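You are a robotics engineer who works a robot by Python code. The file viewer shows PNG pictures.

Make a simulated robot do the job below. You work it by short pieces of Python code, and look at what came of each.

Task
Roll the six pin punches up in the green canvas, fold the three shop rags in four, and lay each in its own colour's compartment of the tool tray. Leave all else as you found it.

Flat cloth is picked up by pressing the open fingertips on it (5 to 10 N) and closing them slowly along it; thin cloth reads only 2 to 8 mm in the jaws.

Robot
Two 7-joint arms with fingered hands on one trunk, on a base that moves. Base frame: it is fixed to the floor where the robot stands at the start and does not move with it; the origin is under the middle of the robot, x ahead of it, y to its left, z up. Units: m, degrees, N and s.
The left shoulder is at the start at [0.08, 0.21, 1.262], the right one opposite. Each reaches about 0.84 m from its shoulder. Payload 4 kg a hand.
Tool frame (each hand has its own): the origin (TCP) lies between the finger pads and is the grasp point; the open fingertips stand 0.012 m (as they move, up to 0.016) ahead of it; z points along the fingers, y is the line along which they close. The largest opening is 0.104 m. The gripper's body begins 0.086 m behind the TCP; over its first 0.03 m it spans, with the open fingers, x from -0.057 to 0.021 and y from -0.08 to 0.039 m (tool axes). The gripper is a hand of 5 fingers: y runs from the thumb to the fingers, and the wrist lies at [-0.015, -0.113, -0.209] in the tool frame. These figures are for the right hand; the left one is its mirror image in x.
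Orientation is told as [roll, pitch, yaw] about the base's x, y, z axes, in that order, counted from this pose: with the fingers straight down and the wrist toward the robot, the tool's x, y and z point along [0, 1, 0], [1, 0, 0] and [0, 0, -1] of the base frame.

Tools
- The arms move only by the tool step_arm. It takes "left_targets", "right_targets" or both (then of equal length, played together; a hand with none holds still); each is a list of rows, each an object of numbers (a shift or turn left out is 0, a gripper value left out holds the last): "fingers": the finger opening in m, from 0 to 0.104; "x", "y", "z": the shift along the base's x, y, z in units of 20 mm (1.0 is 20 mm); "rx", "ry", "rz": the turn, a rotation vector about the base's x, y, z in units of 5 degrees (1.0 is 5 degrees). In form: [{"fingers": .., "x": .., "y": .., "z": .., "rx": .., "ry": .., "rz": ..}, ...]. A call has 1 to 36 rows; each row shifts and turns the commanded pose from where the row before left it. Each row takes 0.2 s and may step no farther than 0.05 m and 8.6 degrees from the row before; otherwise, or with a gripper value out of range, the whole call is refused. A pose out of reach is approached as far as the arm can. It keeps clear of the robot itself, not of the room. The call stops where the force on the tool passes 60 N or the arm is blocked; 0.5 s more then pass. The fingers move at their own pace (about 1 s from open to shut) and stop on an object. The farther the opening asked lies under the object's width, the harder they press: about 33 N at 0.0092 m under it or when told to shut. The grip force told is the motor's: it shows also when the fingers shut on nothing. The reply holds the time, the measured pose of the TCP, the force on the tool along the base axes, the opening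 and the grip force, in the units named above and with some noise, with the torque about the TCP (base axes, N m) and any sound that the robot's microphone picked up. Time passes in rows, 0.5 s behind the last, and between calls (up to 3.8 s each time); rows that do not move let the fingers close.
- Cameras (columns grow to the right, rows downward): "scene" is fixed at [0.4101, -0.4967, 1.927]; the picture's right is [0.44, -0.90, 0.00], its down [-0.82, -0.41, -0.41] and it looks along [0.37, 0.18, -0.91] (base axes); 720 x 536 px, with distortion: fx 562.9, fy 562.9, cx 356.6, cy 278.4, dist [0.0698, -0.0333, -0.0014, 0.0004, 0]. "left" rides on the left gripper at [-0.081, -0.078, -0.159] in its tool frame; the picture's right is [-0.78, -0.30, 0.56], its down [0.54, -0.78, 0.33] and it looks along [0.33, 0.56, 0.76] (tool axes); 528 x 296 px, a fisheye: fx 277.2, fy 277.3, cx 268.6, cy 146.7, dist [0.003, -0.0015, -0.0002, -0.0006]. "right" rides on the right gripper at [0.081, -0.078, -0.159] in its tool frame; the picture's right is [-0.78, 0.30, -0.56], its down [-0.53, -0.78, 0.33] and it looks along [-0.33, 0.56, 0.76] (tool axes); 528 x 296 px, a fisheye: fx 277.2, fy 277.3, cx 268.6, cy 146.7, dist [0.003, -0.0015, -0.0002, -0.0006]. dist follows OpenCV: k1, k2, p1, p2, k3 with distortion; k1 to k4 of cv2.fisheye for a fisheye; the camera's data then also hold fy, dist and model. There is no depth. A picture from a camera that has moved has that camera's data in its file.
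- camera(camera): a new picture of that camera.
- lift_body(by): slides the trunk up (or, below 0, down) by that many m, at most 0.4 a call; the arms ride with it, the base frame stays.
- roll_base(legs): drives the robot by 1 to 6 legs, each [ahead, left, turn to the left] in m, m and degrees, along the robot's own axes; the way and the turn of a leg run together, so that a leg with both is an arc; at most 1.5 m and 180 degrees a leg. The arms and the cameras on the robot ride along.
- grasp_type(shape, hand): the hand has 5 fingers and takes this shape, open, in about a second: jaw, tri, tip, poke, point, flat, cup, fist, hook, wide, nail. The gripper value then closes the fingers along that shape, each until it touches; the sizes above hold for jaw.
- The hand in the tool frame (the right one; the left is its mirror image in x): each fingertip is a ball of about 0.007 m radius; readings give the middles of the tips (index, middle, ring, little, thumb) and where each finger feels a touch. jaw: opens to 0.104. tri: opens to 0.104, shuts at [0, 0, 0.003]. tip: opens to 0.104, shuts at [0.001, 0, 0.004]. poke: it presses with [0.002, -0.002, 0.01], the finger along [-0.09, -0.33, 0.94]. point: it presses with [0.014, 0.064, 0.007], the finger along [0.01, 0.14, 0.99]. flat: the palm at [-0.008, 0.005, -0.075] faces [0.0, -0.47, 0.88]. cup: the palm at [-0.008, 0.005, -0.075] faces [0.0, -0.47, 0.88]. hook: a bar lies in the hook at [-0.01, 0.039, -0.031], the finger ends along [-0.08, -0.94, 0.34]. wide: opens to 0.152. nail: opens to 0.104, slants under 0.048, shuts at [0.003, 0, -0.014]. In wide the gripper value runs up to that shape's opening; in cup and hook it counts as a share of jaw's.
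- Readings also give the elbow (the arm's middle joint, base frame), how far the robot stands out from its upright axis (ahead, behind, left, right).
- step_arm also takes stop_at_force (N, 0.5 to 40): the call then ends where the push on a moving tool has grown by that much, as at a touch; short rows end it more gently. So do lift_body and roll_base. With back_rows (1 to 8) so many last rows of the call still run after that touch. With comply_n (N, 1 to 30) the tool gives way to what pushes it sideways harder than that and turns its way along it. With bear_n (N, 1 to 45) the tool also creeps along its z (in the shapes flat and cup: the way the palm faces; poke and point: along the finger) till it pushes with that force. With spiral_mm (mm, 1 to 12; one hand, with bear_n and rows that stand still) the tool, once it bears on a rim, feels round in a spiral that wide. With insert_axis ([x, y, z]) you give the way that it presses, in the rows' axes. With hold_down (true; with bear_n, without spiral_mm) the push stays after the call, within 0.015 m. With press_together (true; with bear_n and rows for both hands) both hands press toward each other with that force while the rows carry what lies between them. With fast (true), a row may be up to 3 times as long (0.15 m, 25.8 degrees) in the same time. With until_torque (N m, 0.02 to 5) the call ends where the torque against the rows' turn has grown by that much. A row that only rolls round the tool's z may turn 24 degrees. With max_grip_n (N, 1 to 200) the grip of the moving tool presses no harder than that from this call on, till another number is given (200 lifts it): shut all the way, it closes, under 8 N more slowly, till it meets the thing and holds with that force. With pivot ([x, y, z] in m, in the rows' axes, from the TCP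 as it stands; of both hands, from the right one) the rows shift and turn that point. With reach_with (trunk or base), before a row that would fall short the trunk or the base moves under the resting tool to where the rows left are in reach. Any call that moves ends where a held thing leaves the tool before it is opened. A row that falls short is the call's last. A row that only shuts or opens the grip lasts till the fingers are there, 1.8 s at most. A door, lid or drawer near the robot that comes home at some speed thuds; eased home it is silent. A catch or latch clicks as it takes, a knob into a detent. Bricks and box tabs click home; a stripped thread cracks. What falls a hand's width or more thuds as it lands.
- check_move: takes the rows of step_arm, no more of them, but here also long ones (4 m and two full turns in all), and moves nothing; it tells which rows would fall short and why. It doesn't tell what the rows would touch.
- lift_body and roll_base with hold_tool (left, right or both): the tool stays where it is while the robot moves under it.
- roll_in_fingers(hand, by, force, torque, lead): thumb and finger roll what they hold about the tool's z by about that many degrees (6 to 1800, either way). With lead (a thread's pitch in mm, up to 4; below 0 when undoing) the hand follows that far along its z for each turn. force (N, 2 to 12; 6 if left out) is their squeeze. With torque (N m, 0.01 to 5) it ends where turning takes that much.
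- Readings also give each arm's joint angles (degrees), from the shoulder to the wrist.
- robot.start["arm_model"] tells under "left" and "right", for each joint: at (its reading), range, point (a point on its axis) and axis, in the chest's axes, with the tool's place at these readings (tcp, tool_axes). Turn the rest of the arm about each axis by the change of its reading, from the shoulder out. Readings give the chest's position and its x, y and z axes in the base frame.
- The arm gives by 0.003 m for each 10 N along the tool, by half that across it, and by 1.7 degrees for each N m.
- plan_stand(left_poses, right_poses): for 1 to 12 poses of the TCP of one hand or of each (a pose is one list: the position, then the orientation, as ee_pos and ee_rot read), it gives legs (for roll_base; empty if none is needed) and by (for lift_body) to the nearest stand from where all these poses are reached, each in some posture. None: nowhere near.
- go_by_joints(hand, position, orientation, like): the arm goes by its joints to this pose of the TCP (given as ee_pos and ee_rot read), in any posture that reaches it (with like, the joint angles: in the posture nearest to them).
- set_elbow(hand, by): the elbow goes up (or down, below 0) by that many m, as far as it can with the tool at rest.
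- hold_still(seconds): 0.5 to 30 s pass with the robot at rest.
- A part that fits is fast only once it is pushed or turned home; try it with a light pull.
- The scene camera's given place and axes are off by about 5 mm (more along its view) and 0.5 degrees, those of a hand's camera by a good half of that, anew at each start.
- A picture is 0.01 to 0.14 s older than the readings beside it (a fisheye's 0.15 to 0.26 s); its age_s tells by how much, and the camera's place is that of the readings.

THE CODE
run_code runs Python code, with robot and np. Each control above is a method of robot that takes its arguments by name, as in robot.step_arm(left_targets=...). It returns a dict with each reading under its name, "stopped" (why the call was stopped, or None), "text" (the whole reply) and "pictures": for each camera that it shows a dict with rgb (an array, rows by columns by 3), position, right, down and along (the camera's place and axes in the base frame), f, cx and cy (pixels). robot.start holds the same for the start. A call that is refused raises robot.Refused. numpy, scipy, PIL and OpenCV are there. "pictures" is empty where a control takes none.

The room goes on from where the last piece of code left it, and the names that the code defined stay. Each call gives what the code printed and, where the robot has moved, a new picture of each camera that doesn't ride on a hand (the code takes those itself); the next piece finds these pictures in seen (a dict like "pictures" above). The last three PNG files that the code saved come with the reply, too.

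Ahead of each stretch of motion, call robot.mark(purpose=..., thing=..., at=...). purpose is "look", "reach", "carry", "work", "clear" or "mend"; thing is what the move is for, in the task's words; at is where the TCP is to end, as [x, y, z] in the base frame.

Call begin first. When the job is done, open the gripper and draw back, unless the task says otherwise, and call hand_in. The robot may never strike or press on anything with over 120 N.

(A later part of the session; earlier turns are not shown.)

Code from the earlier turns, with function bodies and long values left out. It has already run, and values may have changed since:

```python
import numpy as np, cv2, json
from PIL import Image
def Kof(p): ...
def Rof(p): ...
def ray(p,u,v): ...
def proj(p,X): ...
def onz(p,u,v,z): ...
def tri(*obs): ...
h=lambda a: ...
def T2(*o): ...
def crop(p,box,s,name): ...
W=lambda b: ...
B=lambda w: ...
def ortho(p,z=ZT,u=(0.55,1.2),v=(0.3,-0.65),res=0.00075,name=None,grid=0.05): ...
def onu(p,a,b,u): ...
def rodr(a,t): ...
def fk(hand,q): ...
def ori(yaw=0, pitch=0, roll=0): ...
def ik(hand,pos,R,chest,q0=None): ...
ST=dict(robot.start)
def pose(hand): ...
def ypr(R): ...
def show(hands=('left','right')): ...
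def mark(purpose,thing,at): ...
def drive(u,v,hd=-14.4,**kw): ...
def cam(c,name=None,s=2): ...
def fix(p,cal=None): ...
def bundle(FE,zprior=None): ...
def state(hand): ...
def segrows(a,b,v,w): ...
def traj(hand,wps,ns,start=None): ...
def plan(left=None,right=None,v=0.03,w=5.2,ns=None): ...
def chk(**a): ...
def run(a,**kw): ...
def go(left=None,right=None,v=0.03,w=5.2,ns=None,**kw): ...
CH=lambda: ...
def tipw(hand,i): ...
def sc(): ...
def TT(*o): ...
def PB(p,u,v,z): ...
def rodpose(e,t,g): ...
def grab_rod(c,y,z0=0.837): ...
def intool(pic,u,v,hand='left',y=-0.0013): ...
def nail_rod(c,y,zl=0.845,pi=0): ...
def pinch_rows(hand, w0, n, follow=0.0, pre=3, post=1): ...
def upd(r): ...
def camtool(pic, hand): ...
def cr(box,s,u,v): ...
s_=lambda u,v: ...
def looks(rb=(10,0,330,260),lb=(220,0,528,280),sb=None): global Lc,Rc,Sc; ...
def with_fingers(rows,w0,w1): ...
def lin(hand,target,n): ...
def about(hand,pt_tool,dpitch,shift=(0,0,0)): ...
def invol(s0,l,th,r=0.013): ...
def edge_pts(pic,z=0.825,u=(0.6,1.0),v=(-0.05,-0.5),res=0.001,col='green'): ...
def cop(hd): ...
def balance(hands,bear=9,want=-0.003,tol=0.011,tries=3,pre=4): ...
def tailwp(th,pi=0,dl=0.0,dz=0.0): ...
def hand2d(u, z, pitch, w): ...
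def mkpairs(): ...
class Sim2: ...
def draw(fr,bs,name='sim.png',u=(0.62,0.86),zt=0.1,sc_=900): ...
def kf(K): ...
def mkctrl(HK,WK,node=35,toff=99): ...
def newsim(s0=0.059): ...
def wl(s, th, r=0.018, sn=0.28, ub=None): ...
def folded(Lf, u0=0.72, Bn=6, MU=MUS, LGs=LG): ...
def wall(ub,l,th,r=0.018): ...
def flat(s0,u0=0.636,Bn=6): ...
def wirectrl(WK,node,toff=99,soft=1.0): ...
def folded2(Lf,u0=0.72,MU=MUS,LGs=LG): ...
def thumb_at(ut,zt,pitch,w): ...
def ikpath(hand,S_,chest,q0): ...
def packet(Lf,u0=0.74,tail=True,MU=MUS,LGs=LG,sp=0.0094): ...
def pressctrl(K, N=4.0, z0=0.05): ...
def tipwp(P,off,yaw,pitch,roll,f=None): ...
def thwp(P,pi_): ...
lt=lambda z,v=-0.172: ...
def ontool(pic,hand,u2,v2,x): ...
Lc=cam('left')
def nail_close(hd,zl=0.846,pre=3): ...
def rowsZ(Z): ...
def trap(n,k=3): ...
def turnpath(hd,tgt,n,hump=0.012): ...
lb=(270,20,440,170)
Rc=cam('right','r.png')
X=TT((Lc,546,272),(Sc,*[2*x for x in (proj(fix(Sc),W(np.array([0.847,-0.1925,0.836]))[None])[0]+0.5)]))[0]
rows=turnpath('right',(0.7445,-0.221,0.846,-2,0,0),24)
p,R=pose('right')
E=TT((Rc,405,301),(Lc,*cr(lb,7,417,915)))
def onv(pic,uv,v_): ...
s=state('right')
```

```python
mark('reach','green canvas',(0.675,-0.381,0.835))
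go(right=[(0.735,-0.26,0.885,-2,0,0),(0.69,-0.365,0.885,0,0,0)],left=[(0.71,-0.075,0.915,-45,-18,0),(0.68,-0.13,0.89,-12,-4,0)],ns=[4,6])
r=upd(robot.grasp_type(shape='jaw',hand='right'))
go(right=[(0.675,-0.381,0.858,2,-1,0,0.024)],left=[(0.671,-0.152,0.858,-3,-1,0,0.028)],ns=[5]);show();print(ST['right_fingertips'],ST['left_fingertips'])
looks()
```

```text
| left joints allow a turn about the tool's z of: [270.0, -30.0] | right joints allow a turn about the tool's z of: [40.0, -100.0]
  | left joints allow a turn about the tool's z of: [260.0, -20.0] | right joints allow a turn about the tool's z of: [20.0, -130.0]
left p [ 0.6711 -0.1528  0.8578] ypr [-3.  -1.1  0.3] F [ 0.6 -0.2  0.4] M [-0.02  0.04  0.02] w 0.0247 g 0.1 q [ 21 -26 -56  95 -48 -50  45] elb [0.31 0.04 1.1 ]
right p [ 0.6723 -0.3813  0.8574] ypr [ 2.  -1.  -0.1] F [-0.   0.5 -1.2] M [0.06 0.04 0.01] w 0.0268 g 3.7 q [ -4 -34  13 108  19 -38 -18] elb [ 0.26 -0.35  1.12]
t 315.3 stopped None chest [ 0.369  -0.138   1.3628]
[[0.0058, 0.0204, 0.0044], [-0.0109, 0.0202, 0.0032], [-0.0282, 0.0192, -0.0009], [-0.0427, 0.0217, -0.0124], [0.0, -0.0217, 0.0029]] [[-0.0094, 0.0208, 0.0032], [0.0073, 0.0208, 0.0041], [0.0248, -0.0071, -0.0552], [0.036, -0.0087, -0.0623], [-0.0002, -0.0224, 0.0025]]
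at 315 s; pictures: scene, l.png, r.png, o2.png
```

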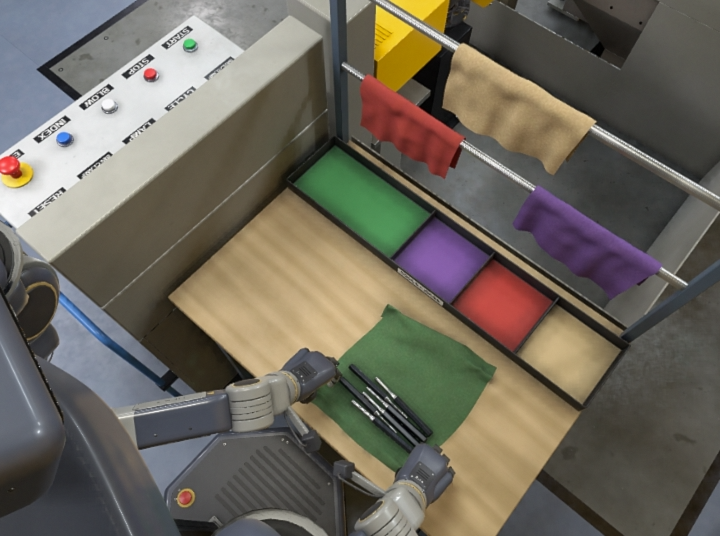

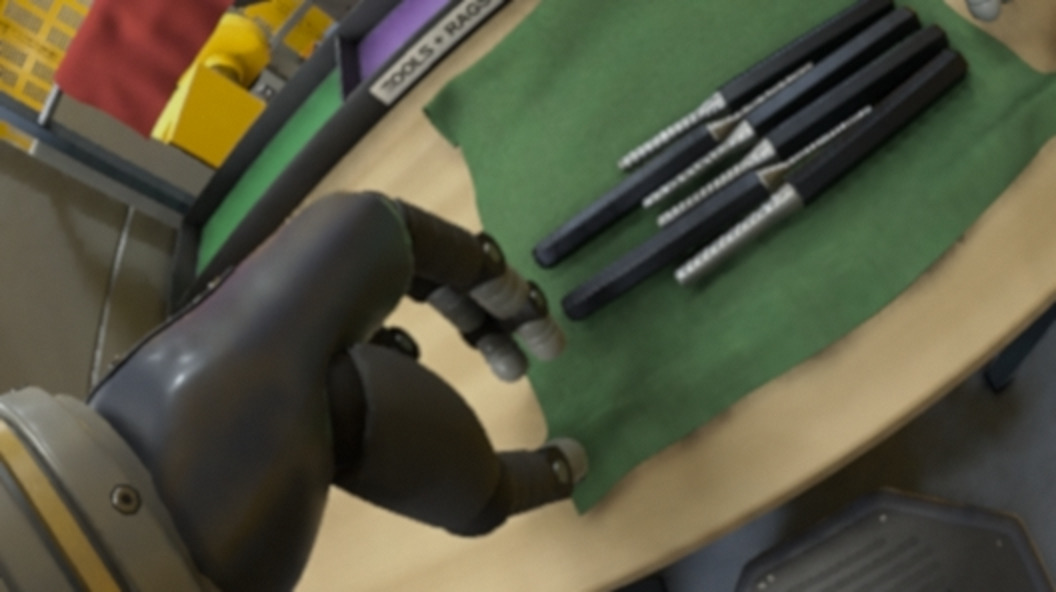

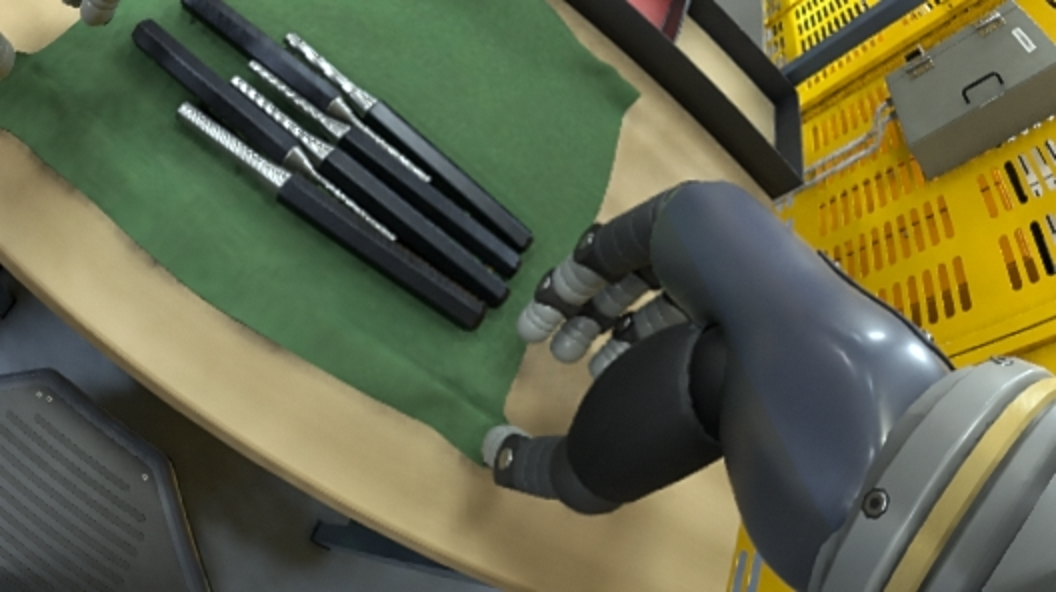

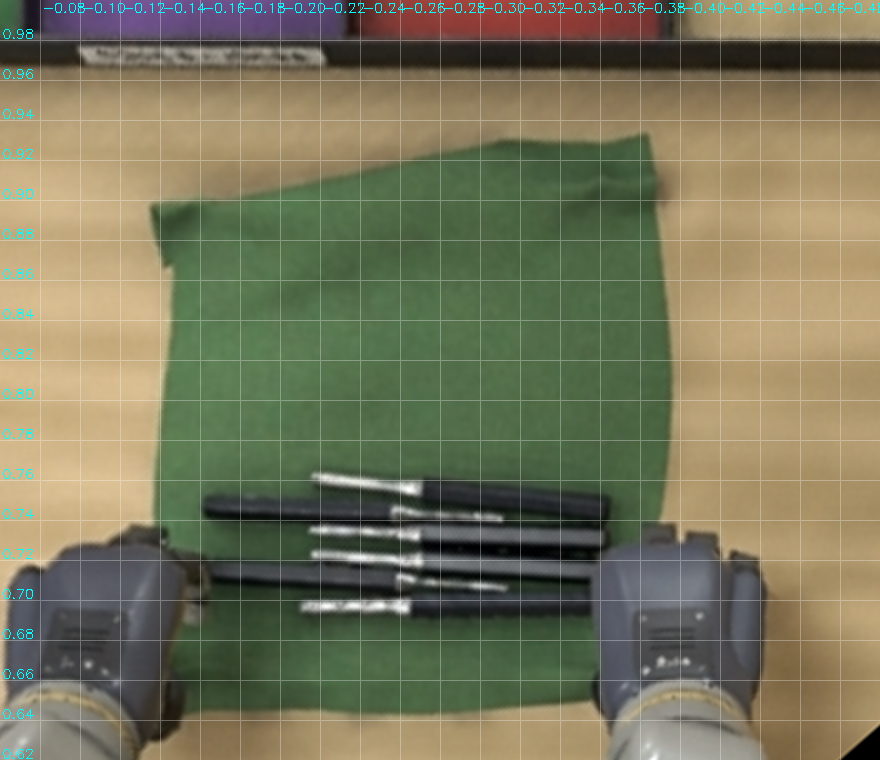

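```python
A_=ortho(fix(Lc),z=0.8235,u=(0.62,0.76),v=(-0.11,-0.25),res=0.00025,name='o3.png',grid=0.01)
B_=ortho(fix(Rc),z=0.8235,u=(0.62,0.76),v=(-0.28,-0.42),res=0.00025,name='o4.png',grid=0.01)
im=Image.new('RGB',(1130,561));im.paste(Image.open('o3.png'),(0,0));im.paste(Image.open('o4.png'),(568,0));im.save('o5.png')
print(TT((Lc,581,514),(Sc,*[2*x for x in (proj(fix(Sc),W(np.array([0.6385,-0.134,0.836]))[None])[0]+0.5)])))
```

```text
(array([ 0.639 , -0.1318,  0.8246]), [0.0008, 0.0008])
at 315 s; pictures: o3.png, o4.png, o5.png
```

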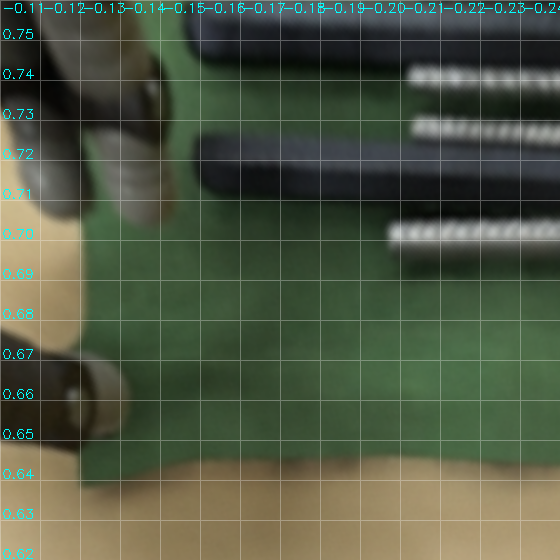

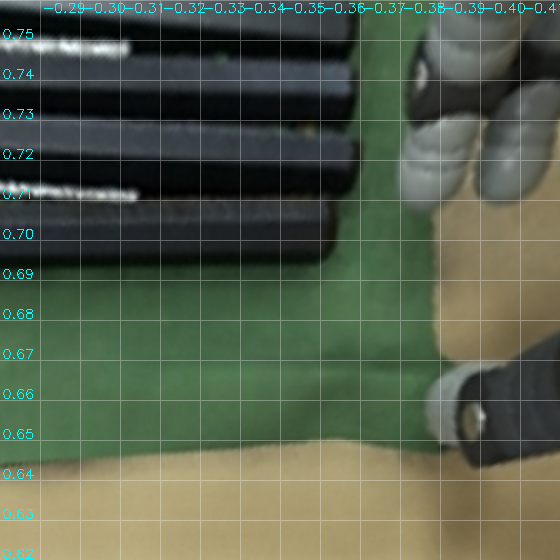

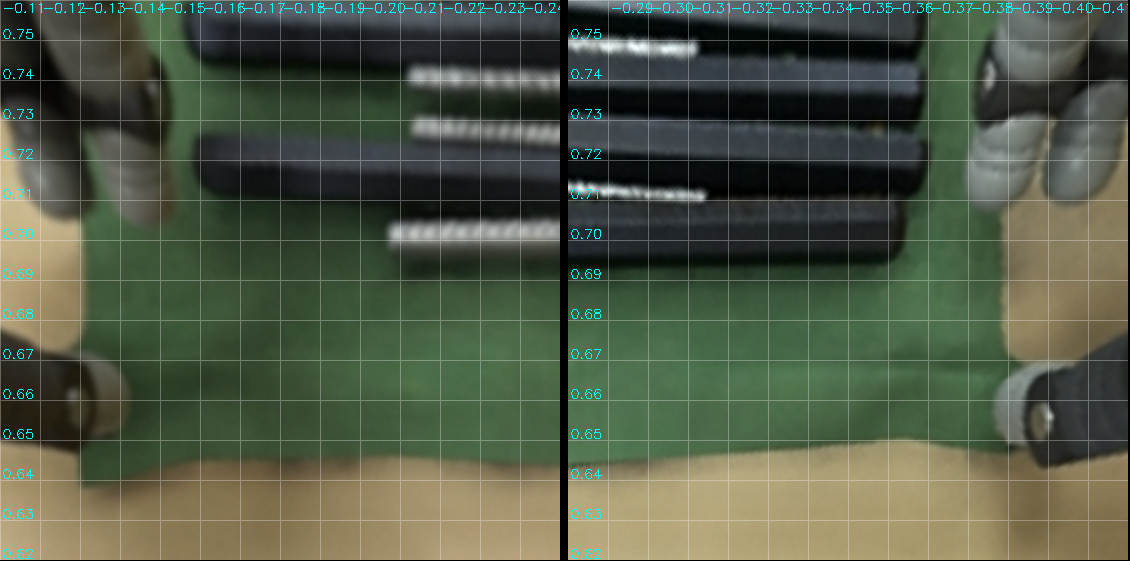

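```python
go(right=[(0.6765,-0.3775,0.8345,0,-1,0)],left=[(0.672,-0.151,0.8345,-2,-1,0)],ns=[5])
print(balance(['left','right'],bear=7));show()
```

```text
| left joints allow a turn about the tool's z of: [230.0, -20.0] | right joints allow a turn about the tool's z of: [20.0, -130.0]
  | left_mean force: [-0.46, 0.34, 5.57] | right_mean force: [-1.17, -0.02, 6.01] | left joints allow a turn about the tool's z of: [230.0, -20.0] | right joints allow a turn about the tool's z of: [20.0, -130.0]
cop {'left': np.float64(-0.0136), 'right': np.float64(-0.0262)} {'left': array([ 0.8317, -2.    , -1.    ]), 'right': array([ 0.8331,  0.3   , -0.9   ])} {'left': None, 'right': None}
  | left joints allow a turn about the tool's z of: [230.0, -20.0] | right joints allow a turn about the tool's z of: [20.0, -130.0]
cop {'left': np.float64(-0.0352), 'right': np.float64(-0.0219)} {'left': array([ 0.8331, -2.1   , -0.6   ]), 'right': array([ 0.8331,  0.3   , -0.2   ])} {'left': None, 'right': None}
  | left joints allow a turn about the tool's z of: [230.0, -20.0] | right joints allow a turn about the tool's z of: [20.0, -120.0]
cop {'left': np.float64(-0.0073), 'right': np.float64(0.0055)} {'left': array([ 0.8328, -2.    ,  0.5   ]), 'right': array([0.833, 0.3  , 0.2  ])} {'left': None, 'right': None}
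True
left p [ 0.6726 -0.1516  0.8328] ypr [-2.   0.5 -0.1] F [-1.3  0.2  5.5] M [ 0.03  0.04 -0.01] w 0.0279 g 0.0 q [ 23 -24 -56  90 -47 -48  47] elb [0.32 0.04 1.1 ]
right p [ 0.6774 -0.3781  0.833 ] ypr [ 0.3  0.2 -0. ] F [-1.4 -1.2  6.6] M [ 0.02 -0.04 -0.03] w 0.0232 g 0.2 q [ -2 -30  10 102  15 -36 -15] elb [ 0.28 -0.35  1.11]
t 319.8 stopped None chest [ 0.368  -0.1382  1.3618]
at 320 s; pictures: scene
```

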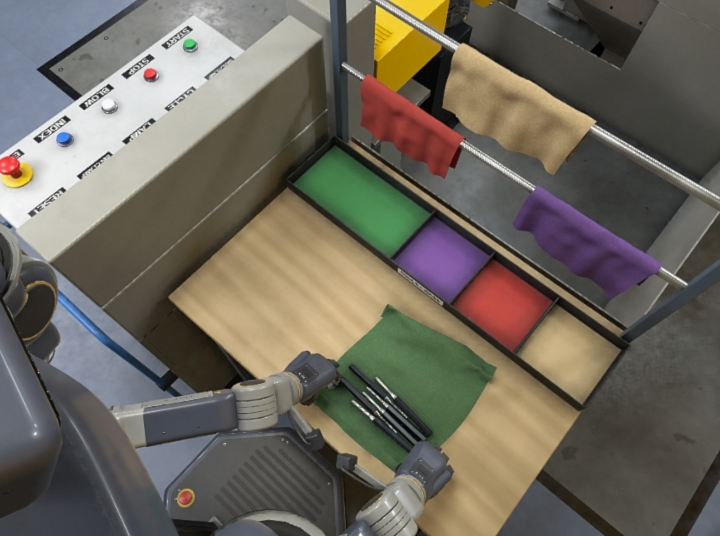

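```python
mark('work','green canvas',(0.69,-0.378,0.833))
run(dict(left_targets=pinch_rows('left',0.028,7,0.7,pre=0),right_targets=pinch_rows('right',0.024,7,0.7,pre=0)),bear_n=6,max_grip_n=22);show();print(ST['right_fingertips'],ST['left_fingertips'])
looks()
```

```text
| left joints allow a turn about the tool's z of: [230.0, -30.0] | right joints allow a turn about the tool's z of: [30.0, -120.0]
left p [ 0.6812 -0.1536  0.8314] ypr [-2.   0.4 -0.2] F [-1.2  1.2  7.9] M [-0.06 -0.06  0.  ] w 0.0079 g 21.8 q [ 24 -23 -58  89 -46 -48  47] elb [0.33 0.04 1.09]
right p [ 0.6863 -0.3756  0.8323] ypr [ 0.4  0.1 -0. ] F [-1.   1.3  7.3] M [-0.   -0.03 -0.03] w 0.0047 g 21.3 q [ -2 -29  10 102  14 -37 -15] elb [ 0.28 -0.35  1.11]
t 321.9 stopped None chest [ 0.3677 -0.1376  1.3618]
[[0.005, 0.0084, 0.0043], [-0.0112, 0.0085, 0.0021], [-0.0286, 0.0045, 0.0], [-0.0428, 0.0077, -0.0125], [0.0003, 0.0024, -0.002]] [[-0.0085, 0.0096, 0.0036], [0.0092, 0.0088, 0.0015], [0.0265, -0.0043, -0.0658], [0.0364, -0.0056, -0.0697], [-0.0011, -0.0012, -0.0017]]
at 322 s; pictures: scene, l.png, r.png, o2.png
```

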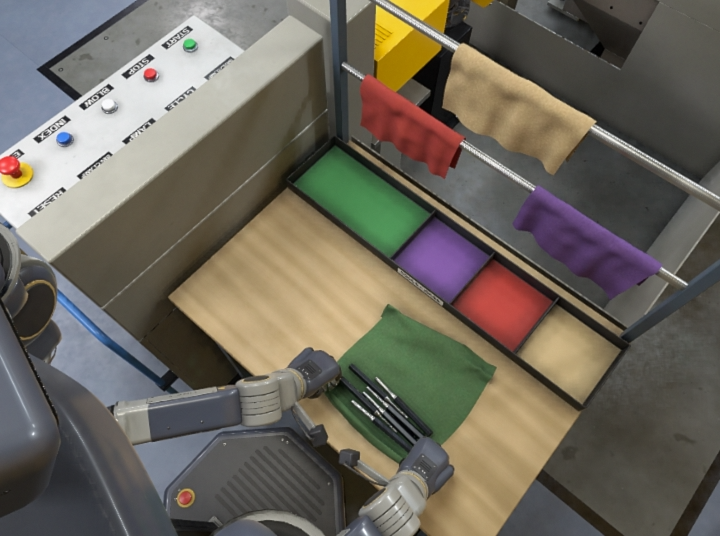

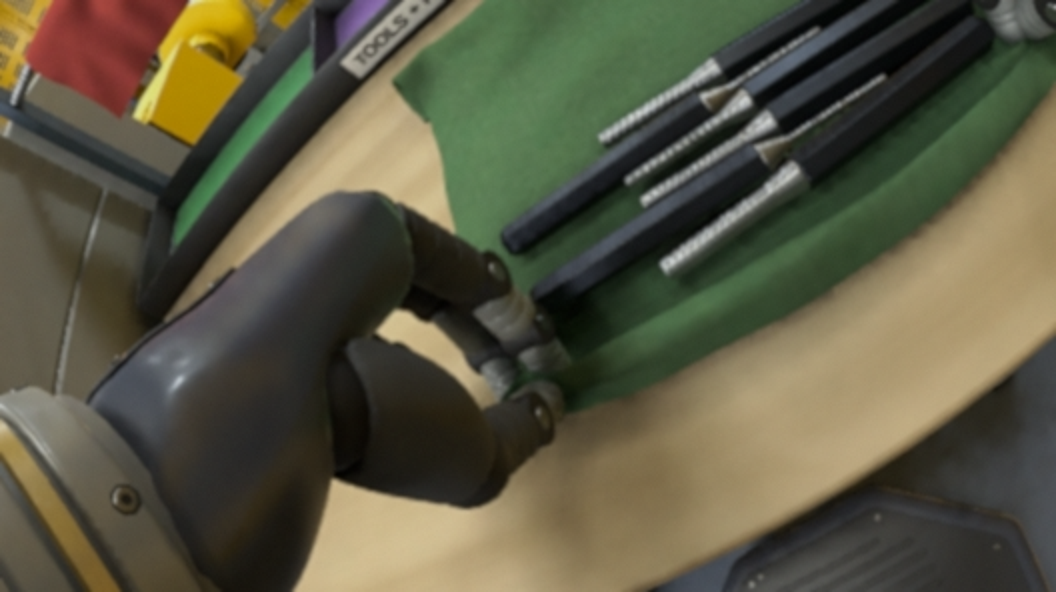

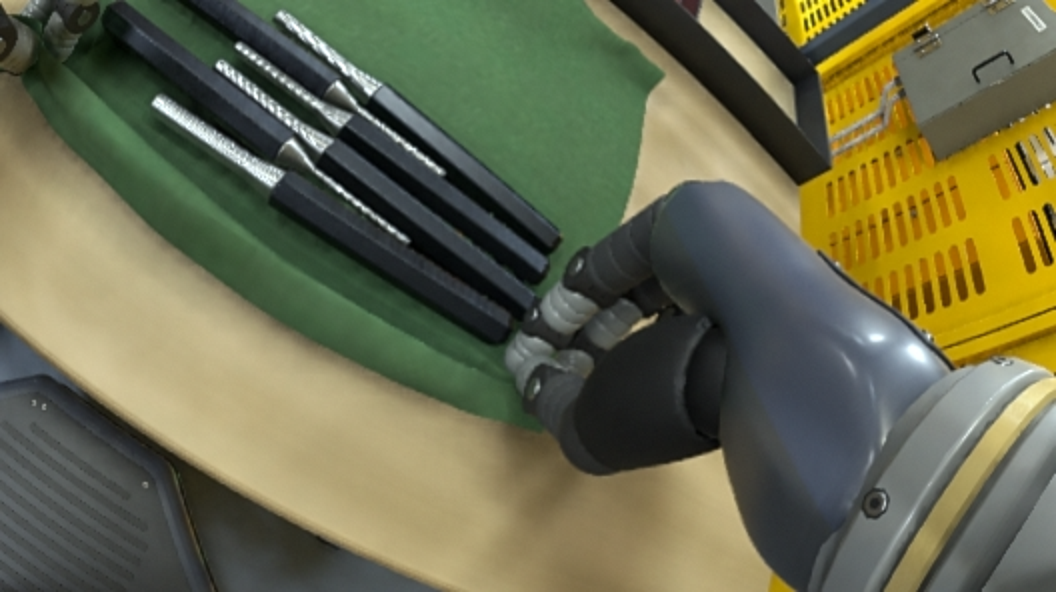

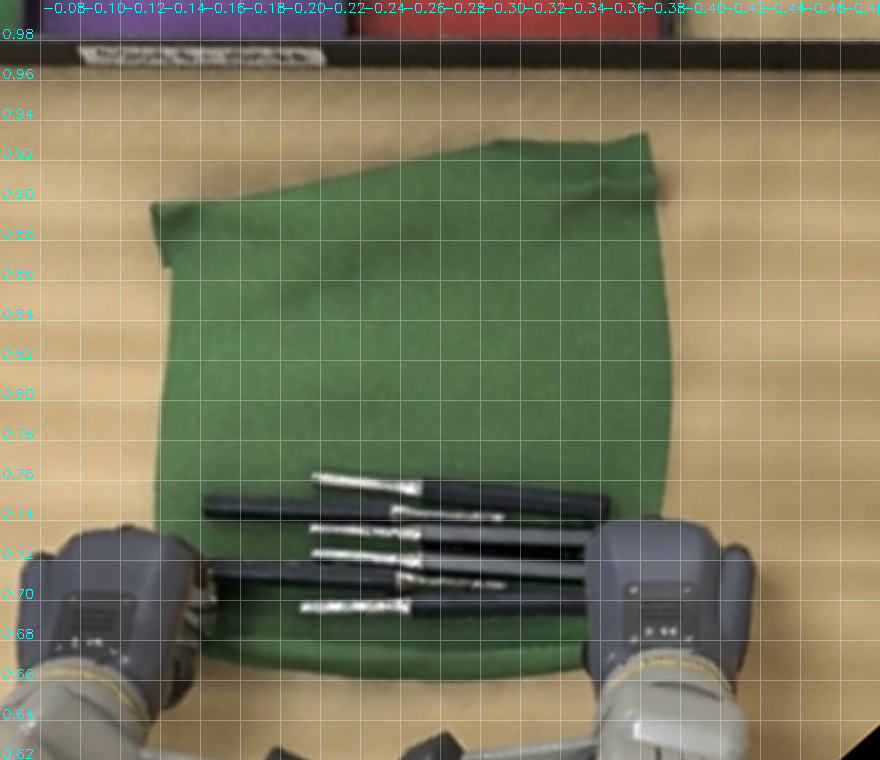

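```python
mark('work','green canvas',(0.745,-0.378,0.853))
L=[(0.686,-0.1525,0.851,-2,0,0),(0.702,-0.152,0.860,-2,3,0),(0.724,-0.152,0.861,-2,8,0),(0.742,-0.152,0.857,-2,12,0)]
Rr=[(0.690,-0.377,0.851,0,0,0),(0.704,-0.378,0.860,0,3,0),(0.724,-0.379,0.861,0,8,0),(0.741,-0.379,0.857,0,12,0)]
a=plan(left=L,right=Rr,ns=[5,4,4,4])
# the commanded pose lies a few mm under the measured one after the press
for hd in ('left','right'): a[hd+'_targets'][0]['z']+=0.15
run(a);show()
looks()
```

```text
STOPPED: stopped in row 4 (right hand): the held thing left the tool; the commanded pose is now the measured one
left p [ 0.6837 -0.1511  0.8382] ypr [-2.   0.8 -0.1] F [-0.5  0.1 -0.3] M [-0.02 -0.01  0.  ] w 0.0055 g 21.9 q [ 24 -23 -58  90 -45 -50  46] elb [0.33 0.04 1.09]
right p [ 0.6876 -0.3778  0.8381] ypr [-0.2  0.5  0.1] F [-0.3 -0.2  0. ] M [ 0.02 -0.    0.05] w 0.0 g 21.2 q [ -1 -29  10 103  14 -39 -14] elb [ 0.29 -0.35  1.11]
t 323.2 stopped stopped in row 4 (right hand): the held thing left the tool; the commanded pose is now the measured one chest [ 0.3673 -0.1371  1.3625]
at 323 s; pictures: scene, l.png, r.png, o2.png
```

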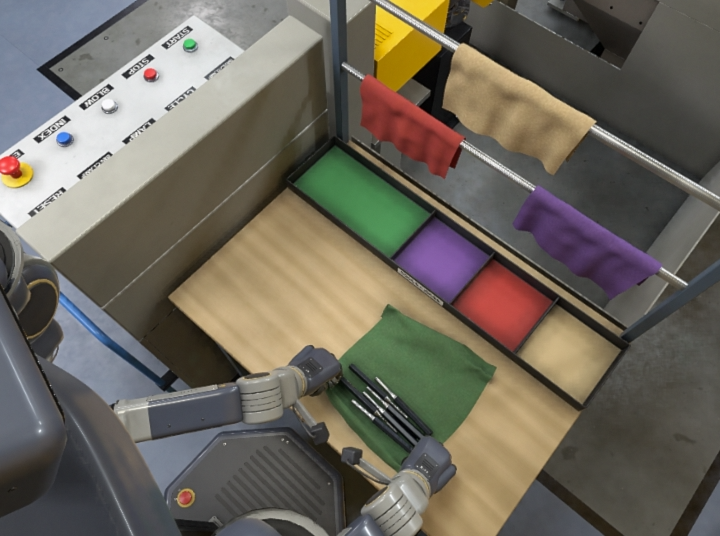

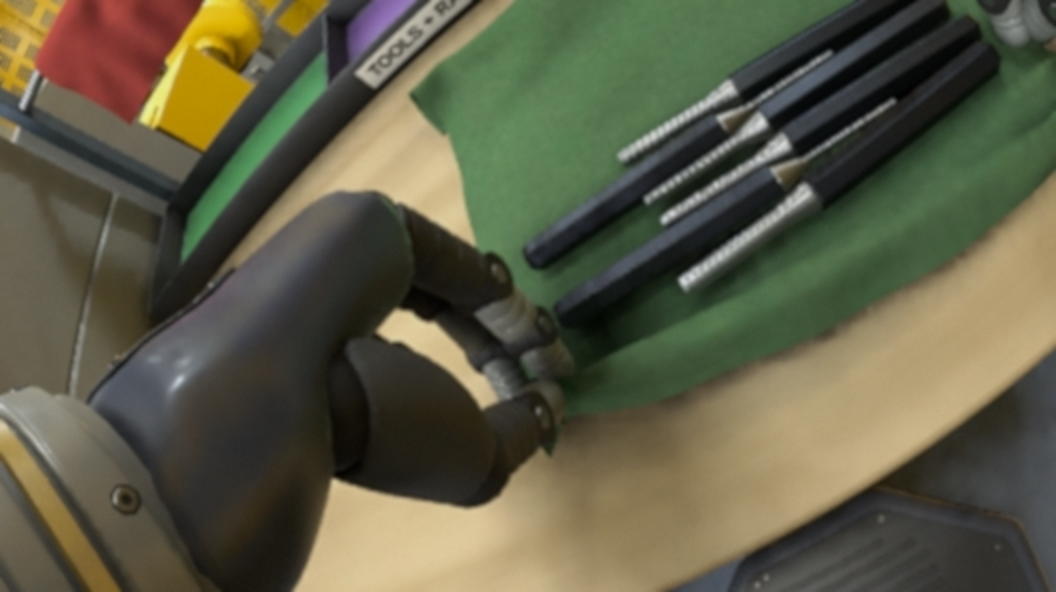

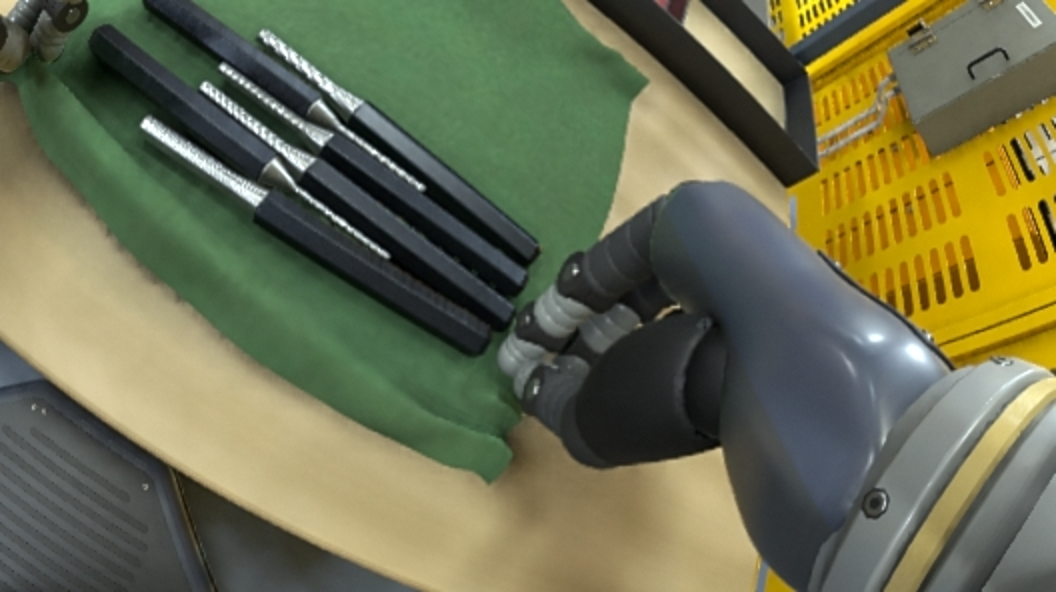

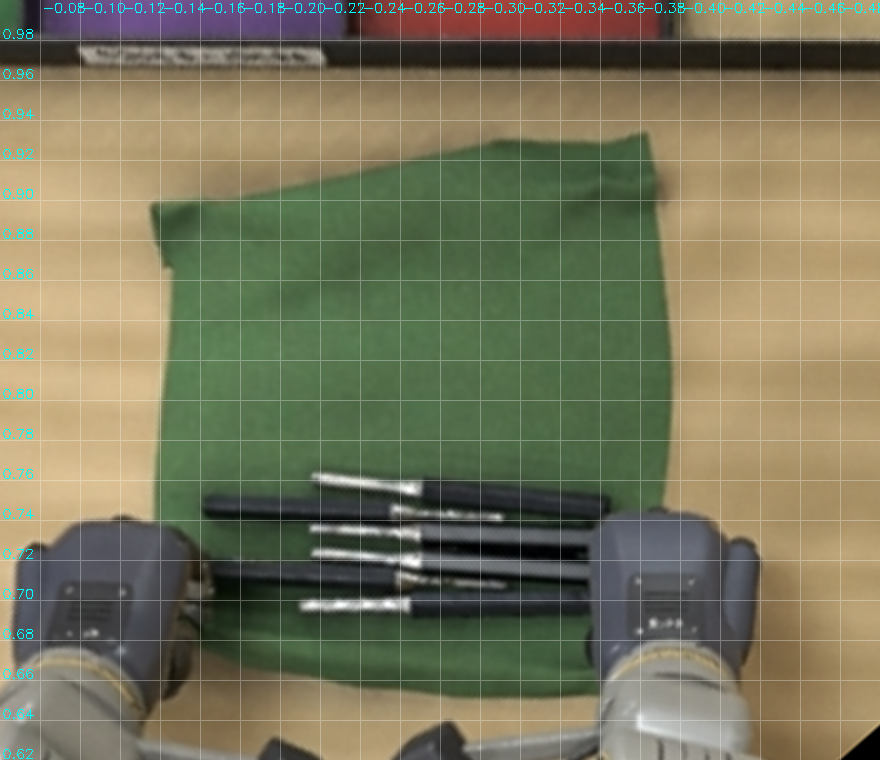

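```python
crop(Rc,(170,150,300,260),8,'c1.png');crop(Lc,(440,0,528,110),8,'c2.png')
ortho(fix(Rc),z=0.8235,u=(0.62,0.76),v=(-0.28,-0.42),res=0.00025,name='o4.png',grid=0.01);print()
```

```text
at 323 s; pictures: c1.png, c2.png, o4.png
```

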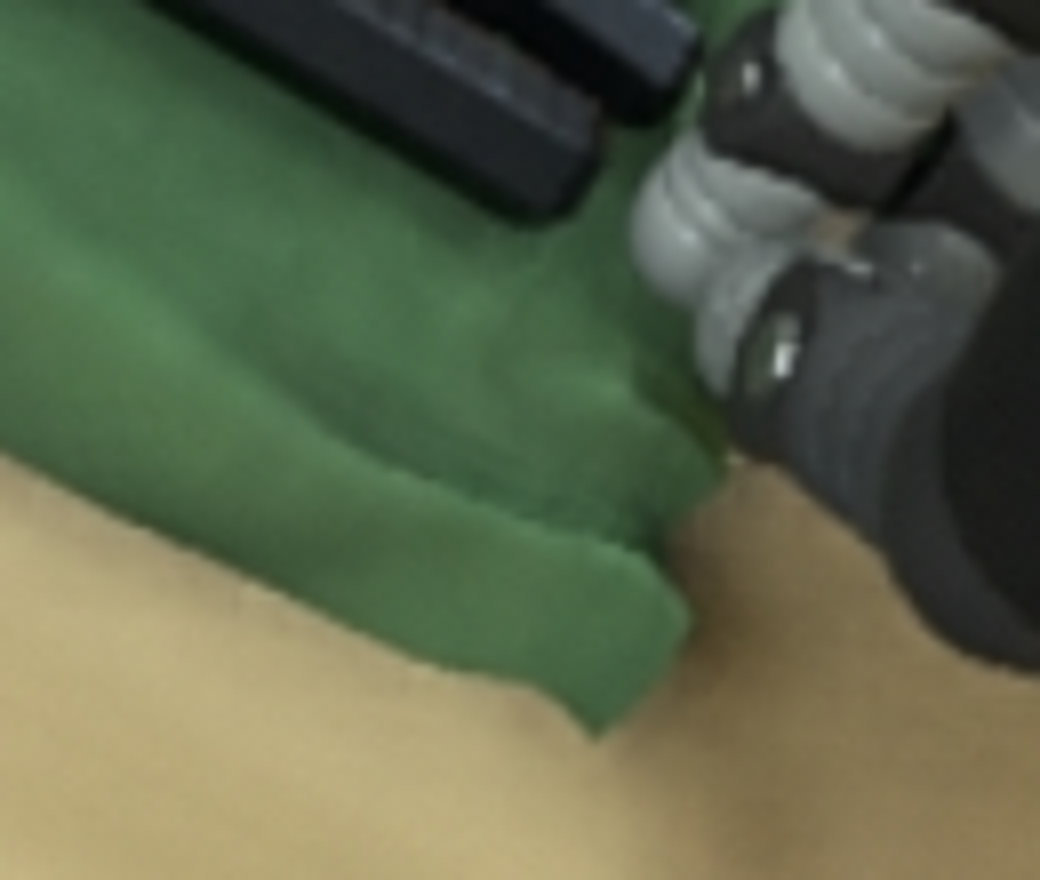

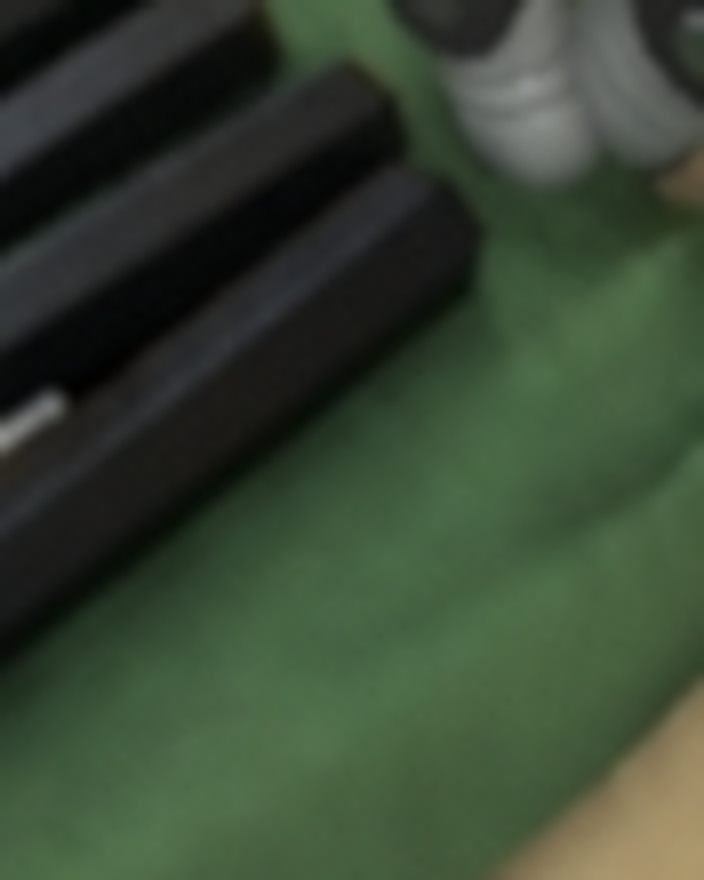

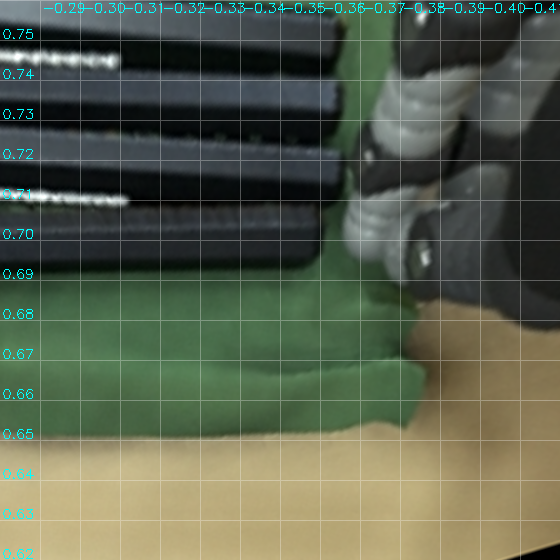

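```python
mark('work','pin punches',(0.768,-0.302,0.836))
TH=(0,-0.0595,0.002)
tw=lambda u_,z_,f=None: tipwp((u_,-0.303,z_),TH,0,-1,8,f)
a=plan(right=[(0.690,-0.372,0.858,0,0,2,0.104),tw(0.674,0.852),tw(0.677,0.834),tw(0.708,0.8335)],ns=[3,6,4,7])
r=chk(**a)
if 'every row' in r['text']:
    run(a);show();print(ST.get('right_touch'));looks()
```

```text
20 rows: every row is in reach
right fingertips at the last pose, as now bent (base frame): [[0.677, -0.479, 0.834], [0.67, -0.496, 0.832], [0.665, -0.513, 0.834], [0.662, -0.528, 0.844], [0.668, -0.486, 0.836]]
  | right_touch: [-, -, -, -, [0.0012, -0.0526, 0.0046]] | right joints allow a turn about the tool's z of: [170.0, -180.0]
left p [ 0.6842 -0.1508  0.8372] ypr [-2.   0.6 -0.1] F [ 0.5 -0.3 -0.1] M [0.01 0.   0.02] w 0.005 g 21.9 q [ 24 -23 -58  91 -45 -50  45] elb [0.32 0.04 1.09]
right p [ 0.7695 -0.304   0.8373] ypr [-0.1 -1.   7.8] F [-1.9  1.   1.8] M [0.02 0.08 0.04] w 0.0927 g 0.0 q [  0 -14   0  94   9 -41  -2] elb [ 0.35 -0.35  1.08]
t 327.7 stopped None chest [ 0.367  -0.1368  1.3625]
[None, None, None, None, [0.0012, -0.0526, 0.0046]]
at 328 s; pictures: scene, l.png, r.png, o2.png
```

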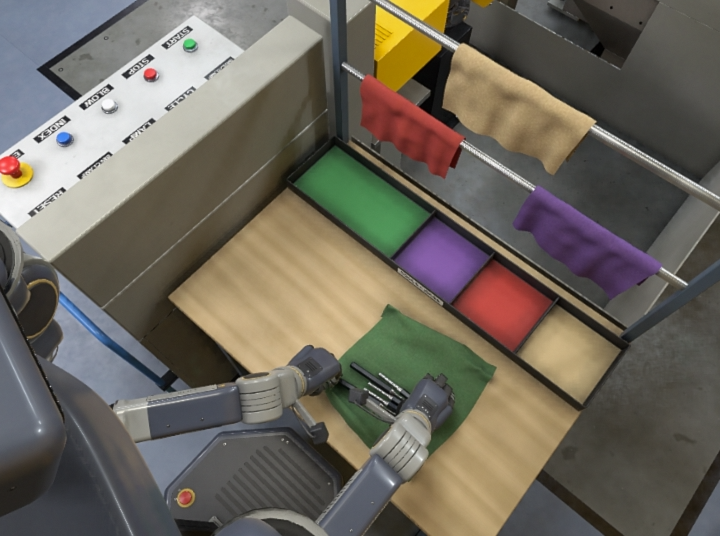

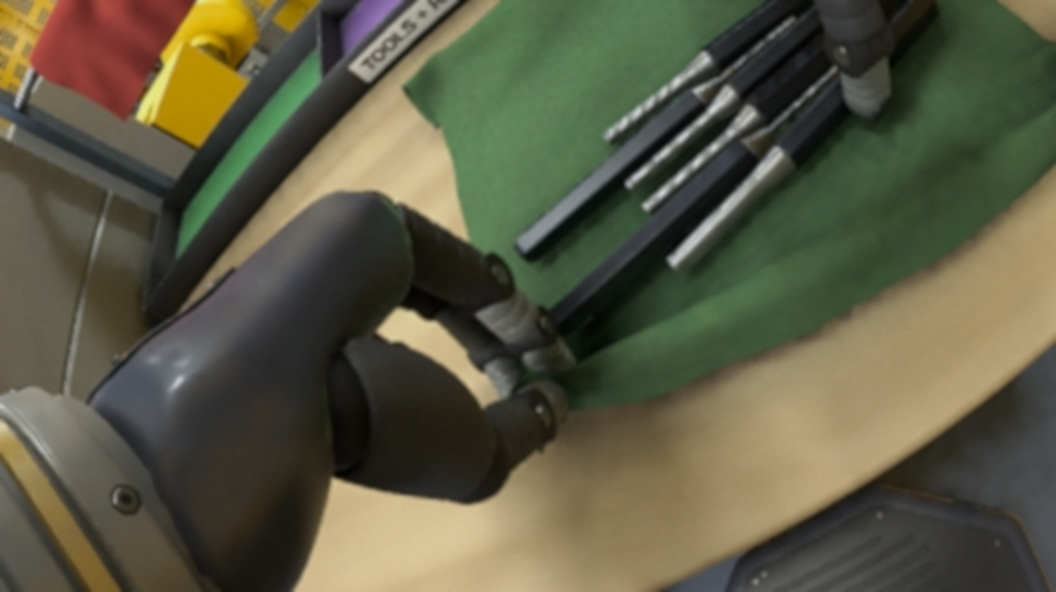

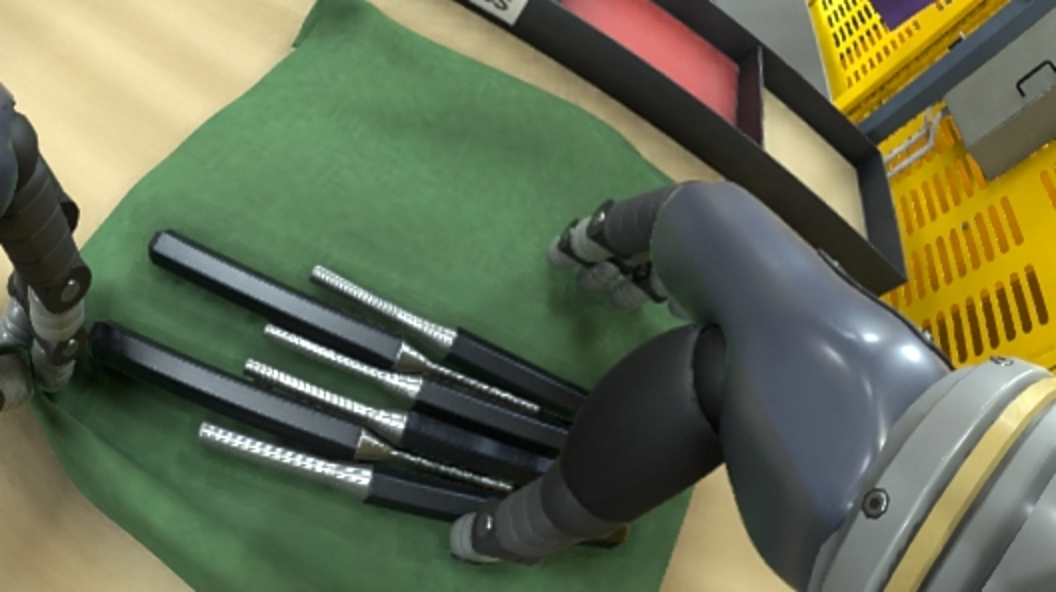

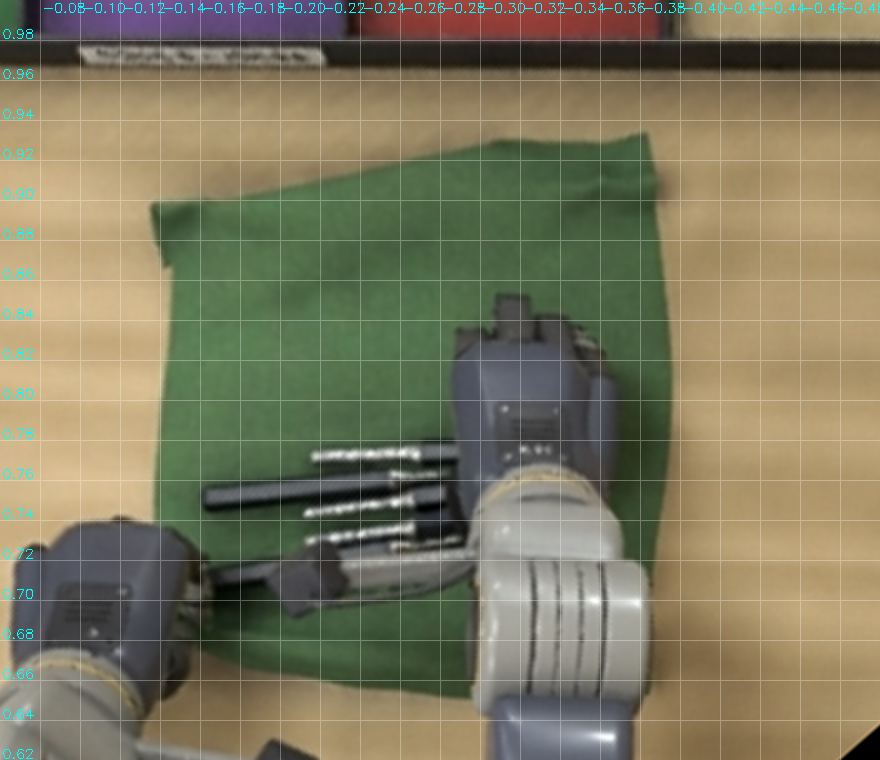

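```python
mark('reach','green canvas',(0.679,-0.362,0.834))
go(right=[(0.763,-0.305,0.856,0,-1,7),(0.71,-0.345,0.868,0,0,3,0.032),(0.680,-0.362,0.856,1,0,0)],ns=[3,4,4]);show(['right']);print(ST['right_fingertips'])
looks()
ortho(fix(Rc),z=0.8235,u=(0.62,0.80),v=(-0.14,-0.42),res=0.00025,name='o4.png',grid=0.01);print()
```

```text
| right joints allow a turn about the tool's z of: [20.0, -130.0]
right p [ 0.6771 -0.3614  0.8564] ypr [ 1.1 -0.1  0.1] F [ 0.2 -1.   0.2] M [-0.05 -0.01 -0.01] w 0.0348 g 0.1 q [ -1 -32   7 108  12 -39 -12] elb [ 0.27 -0.35  1.12]
t 331.0 stopped None chest [ 0.3669 -0.137   1.3625]
[[0.0056, 0.0229, 0.0044], [-0.0109, 0.0227, 0.0034], [-0.0272, 0.0239, -0.0001], [-0.0427, 0.0263, -0.0121], [0.0001, -0.0242, 0.002]]
at 331 s; pictures: scene, r.png, o2.png, o4.png
```

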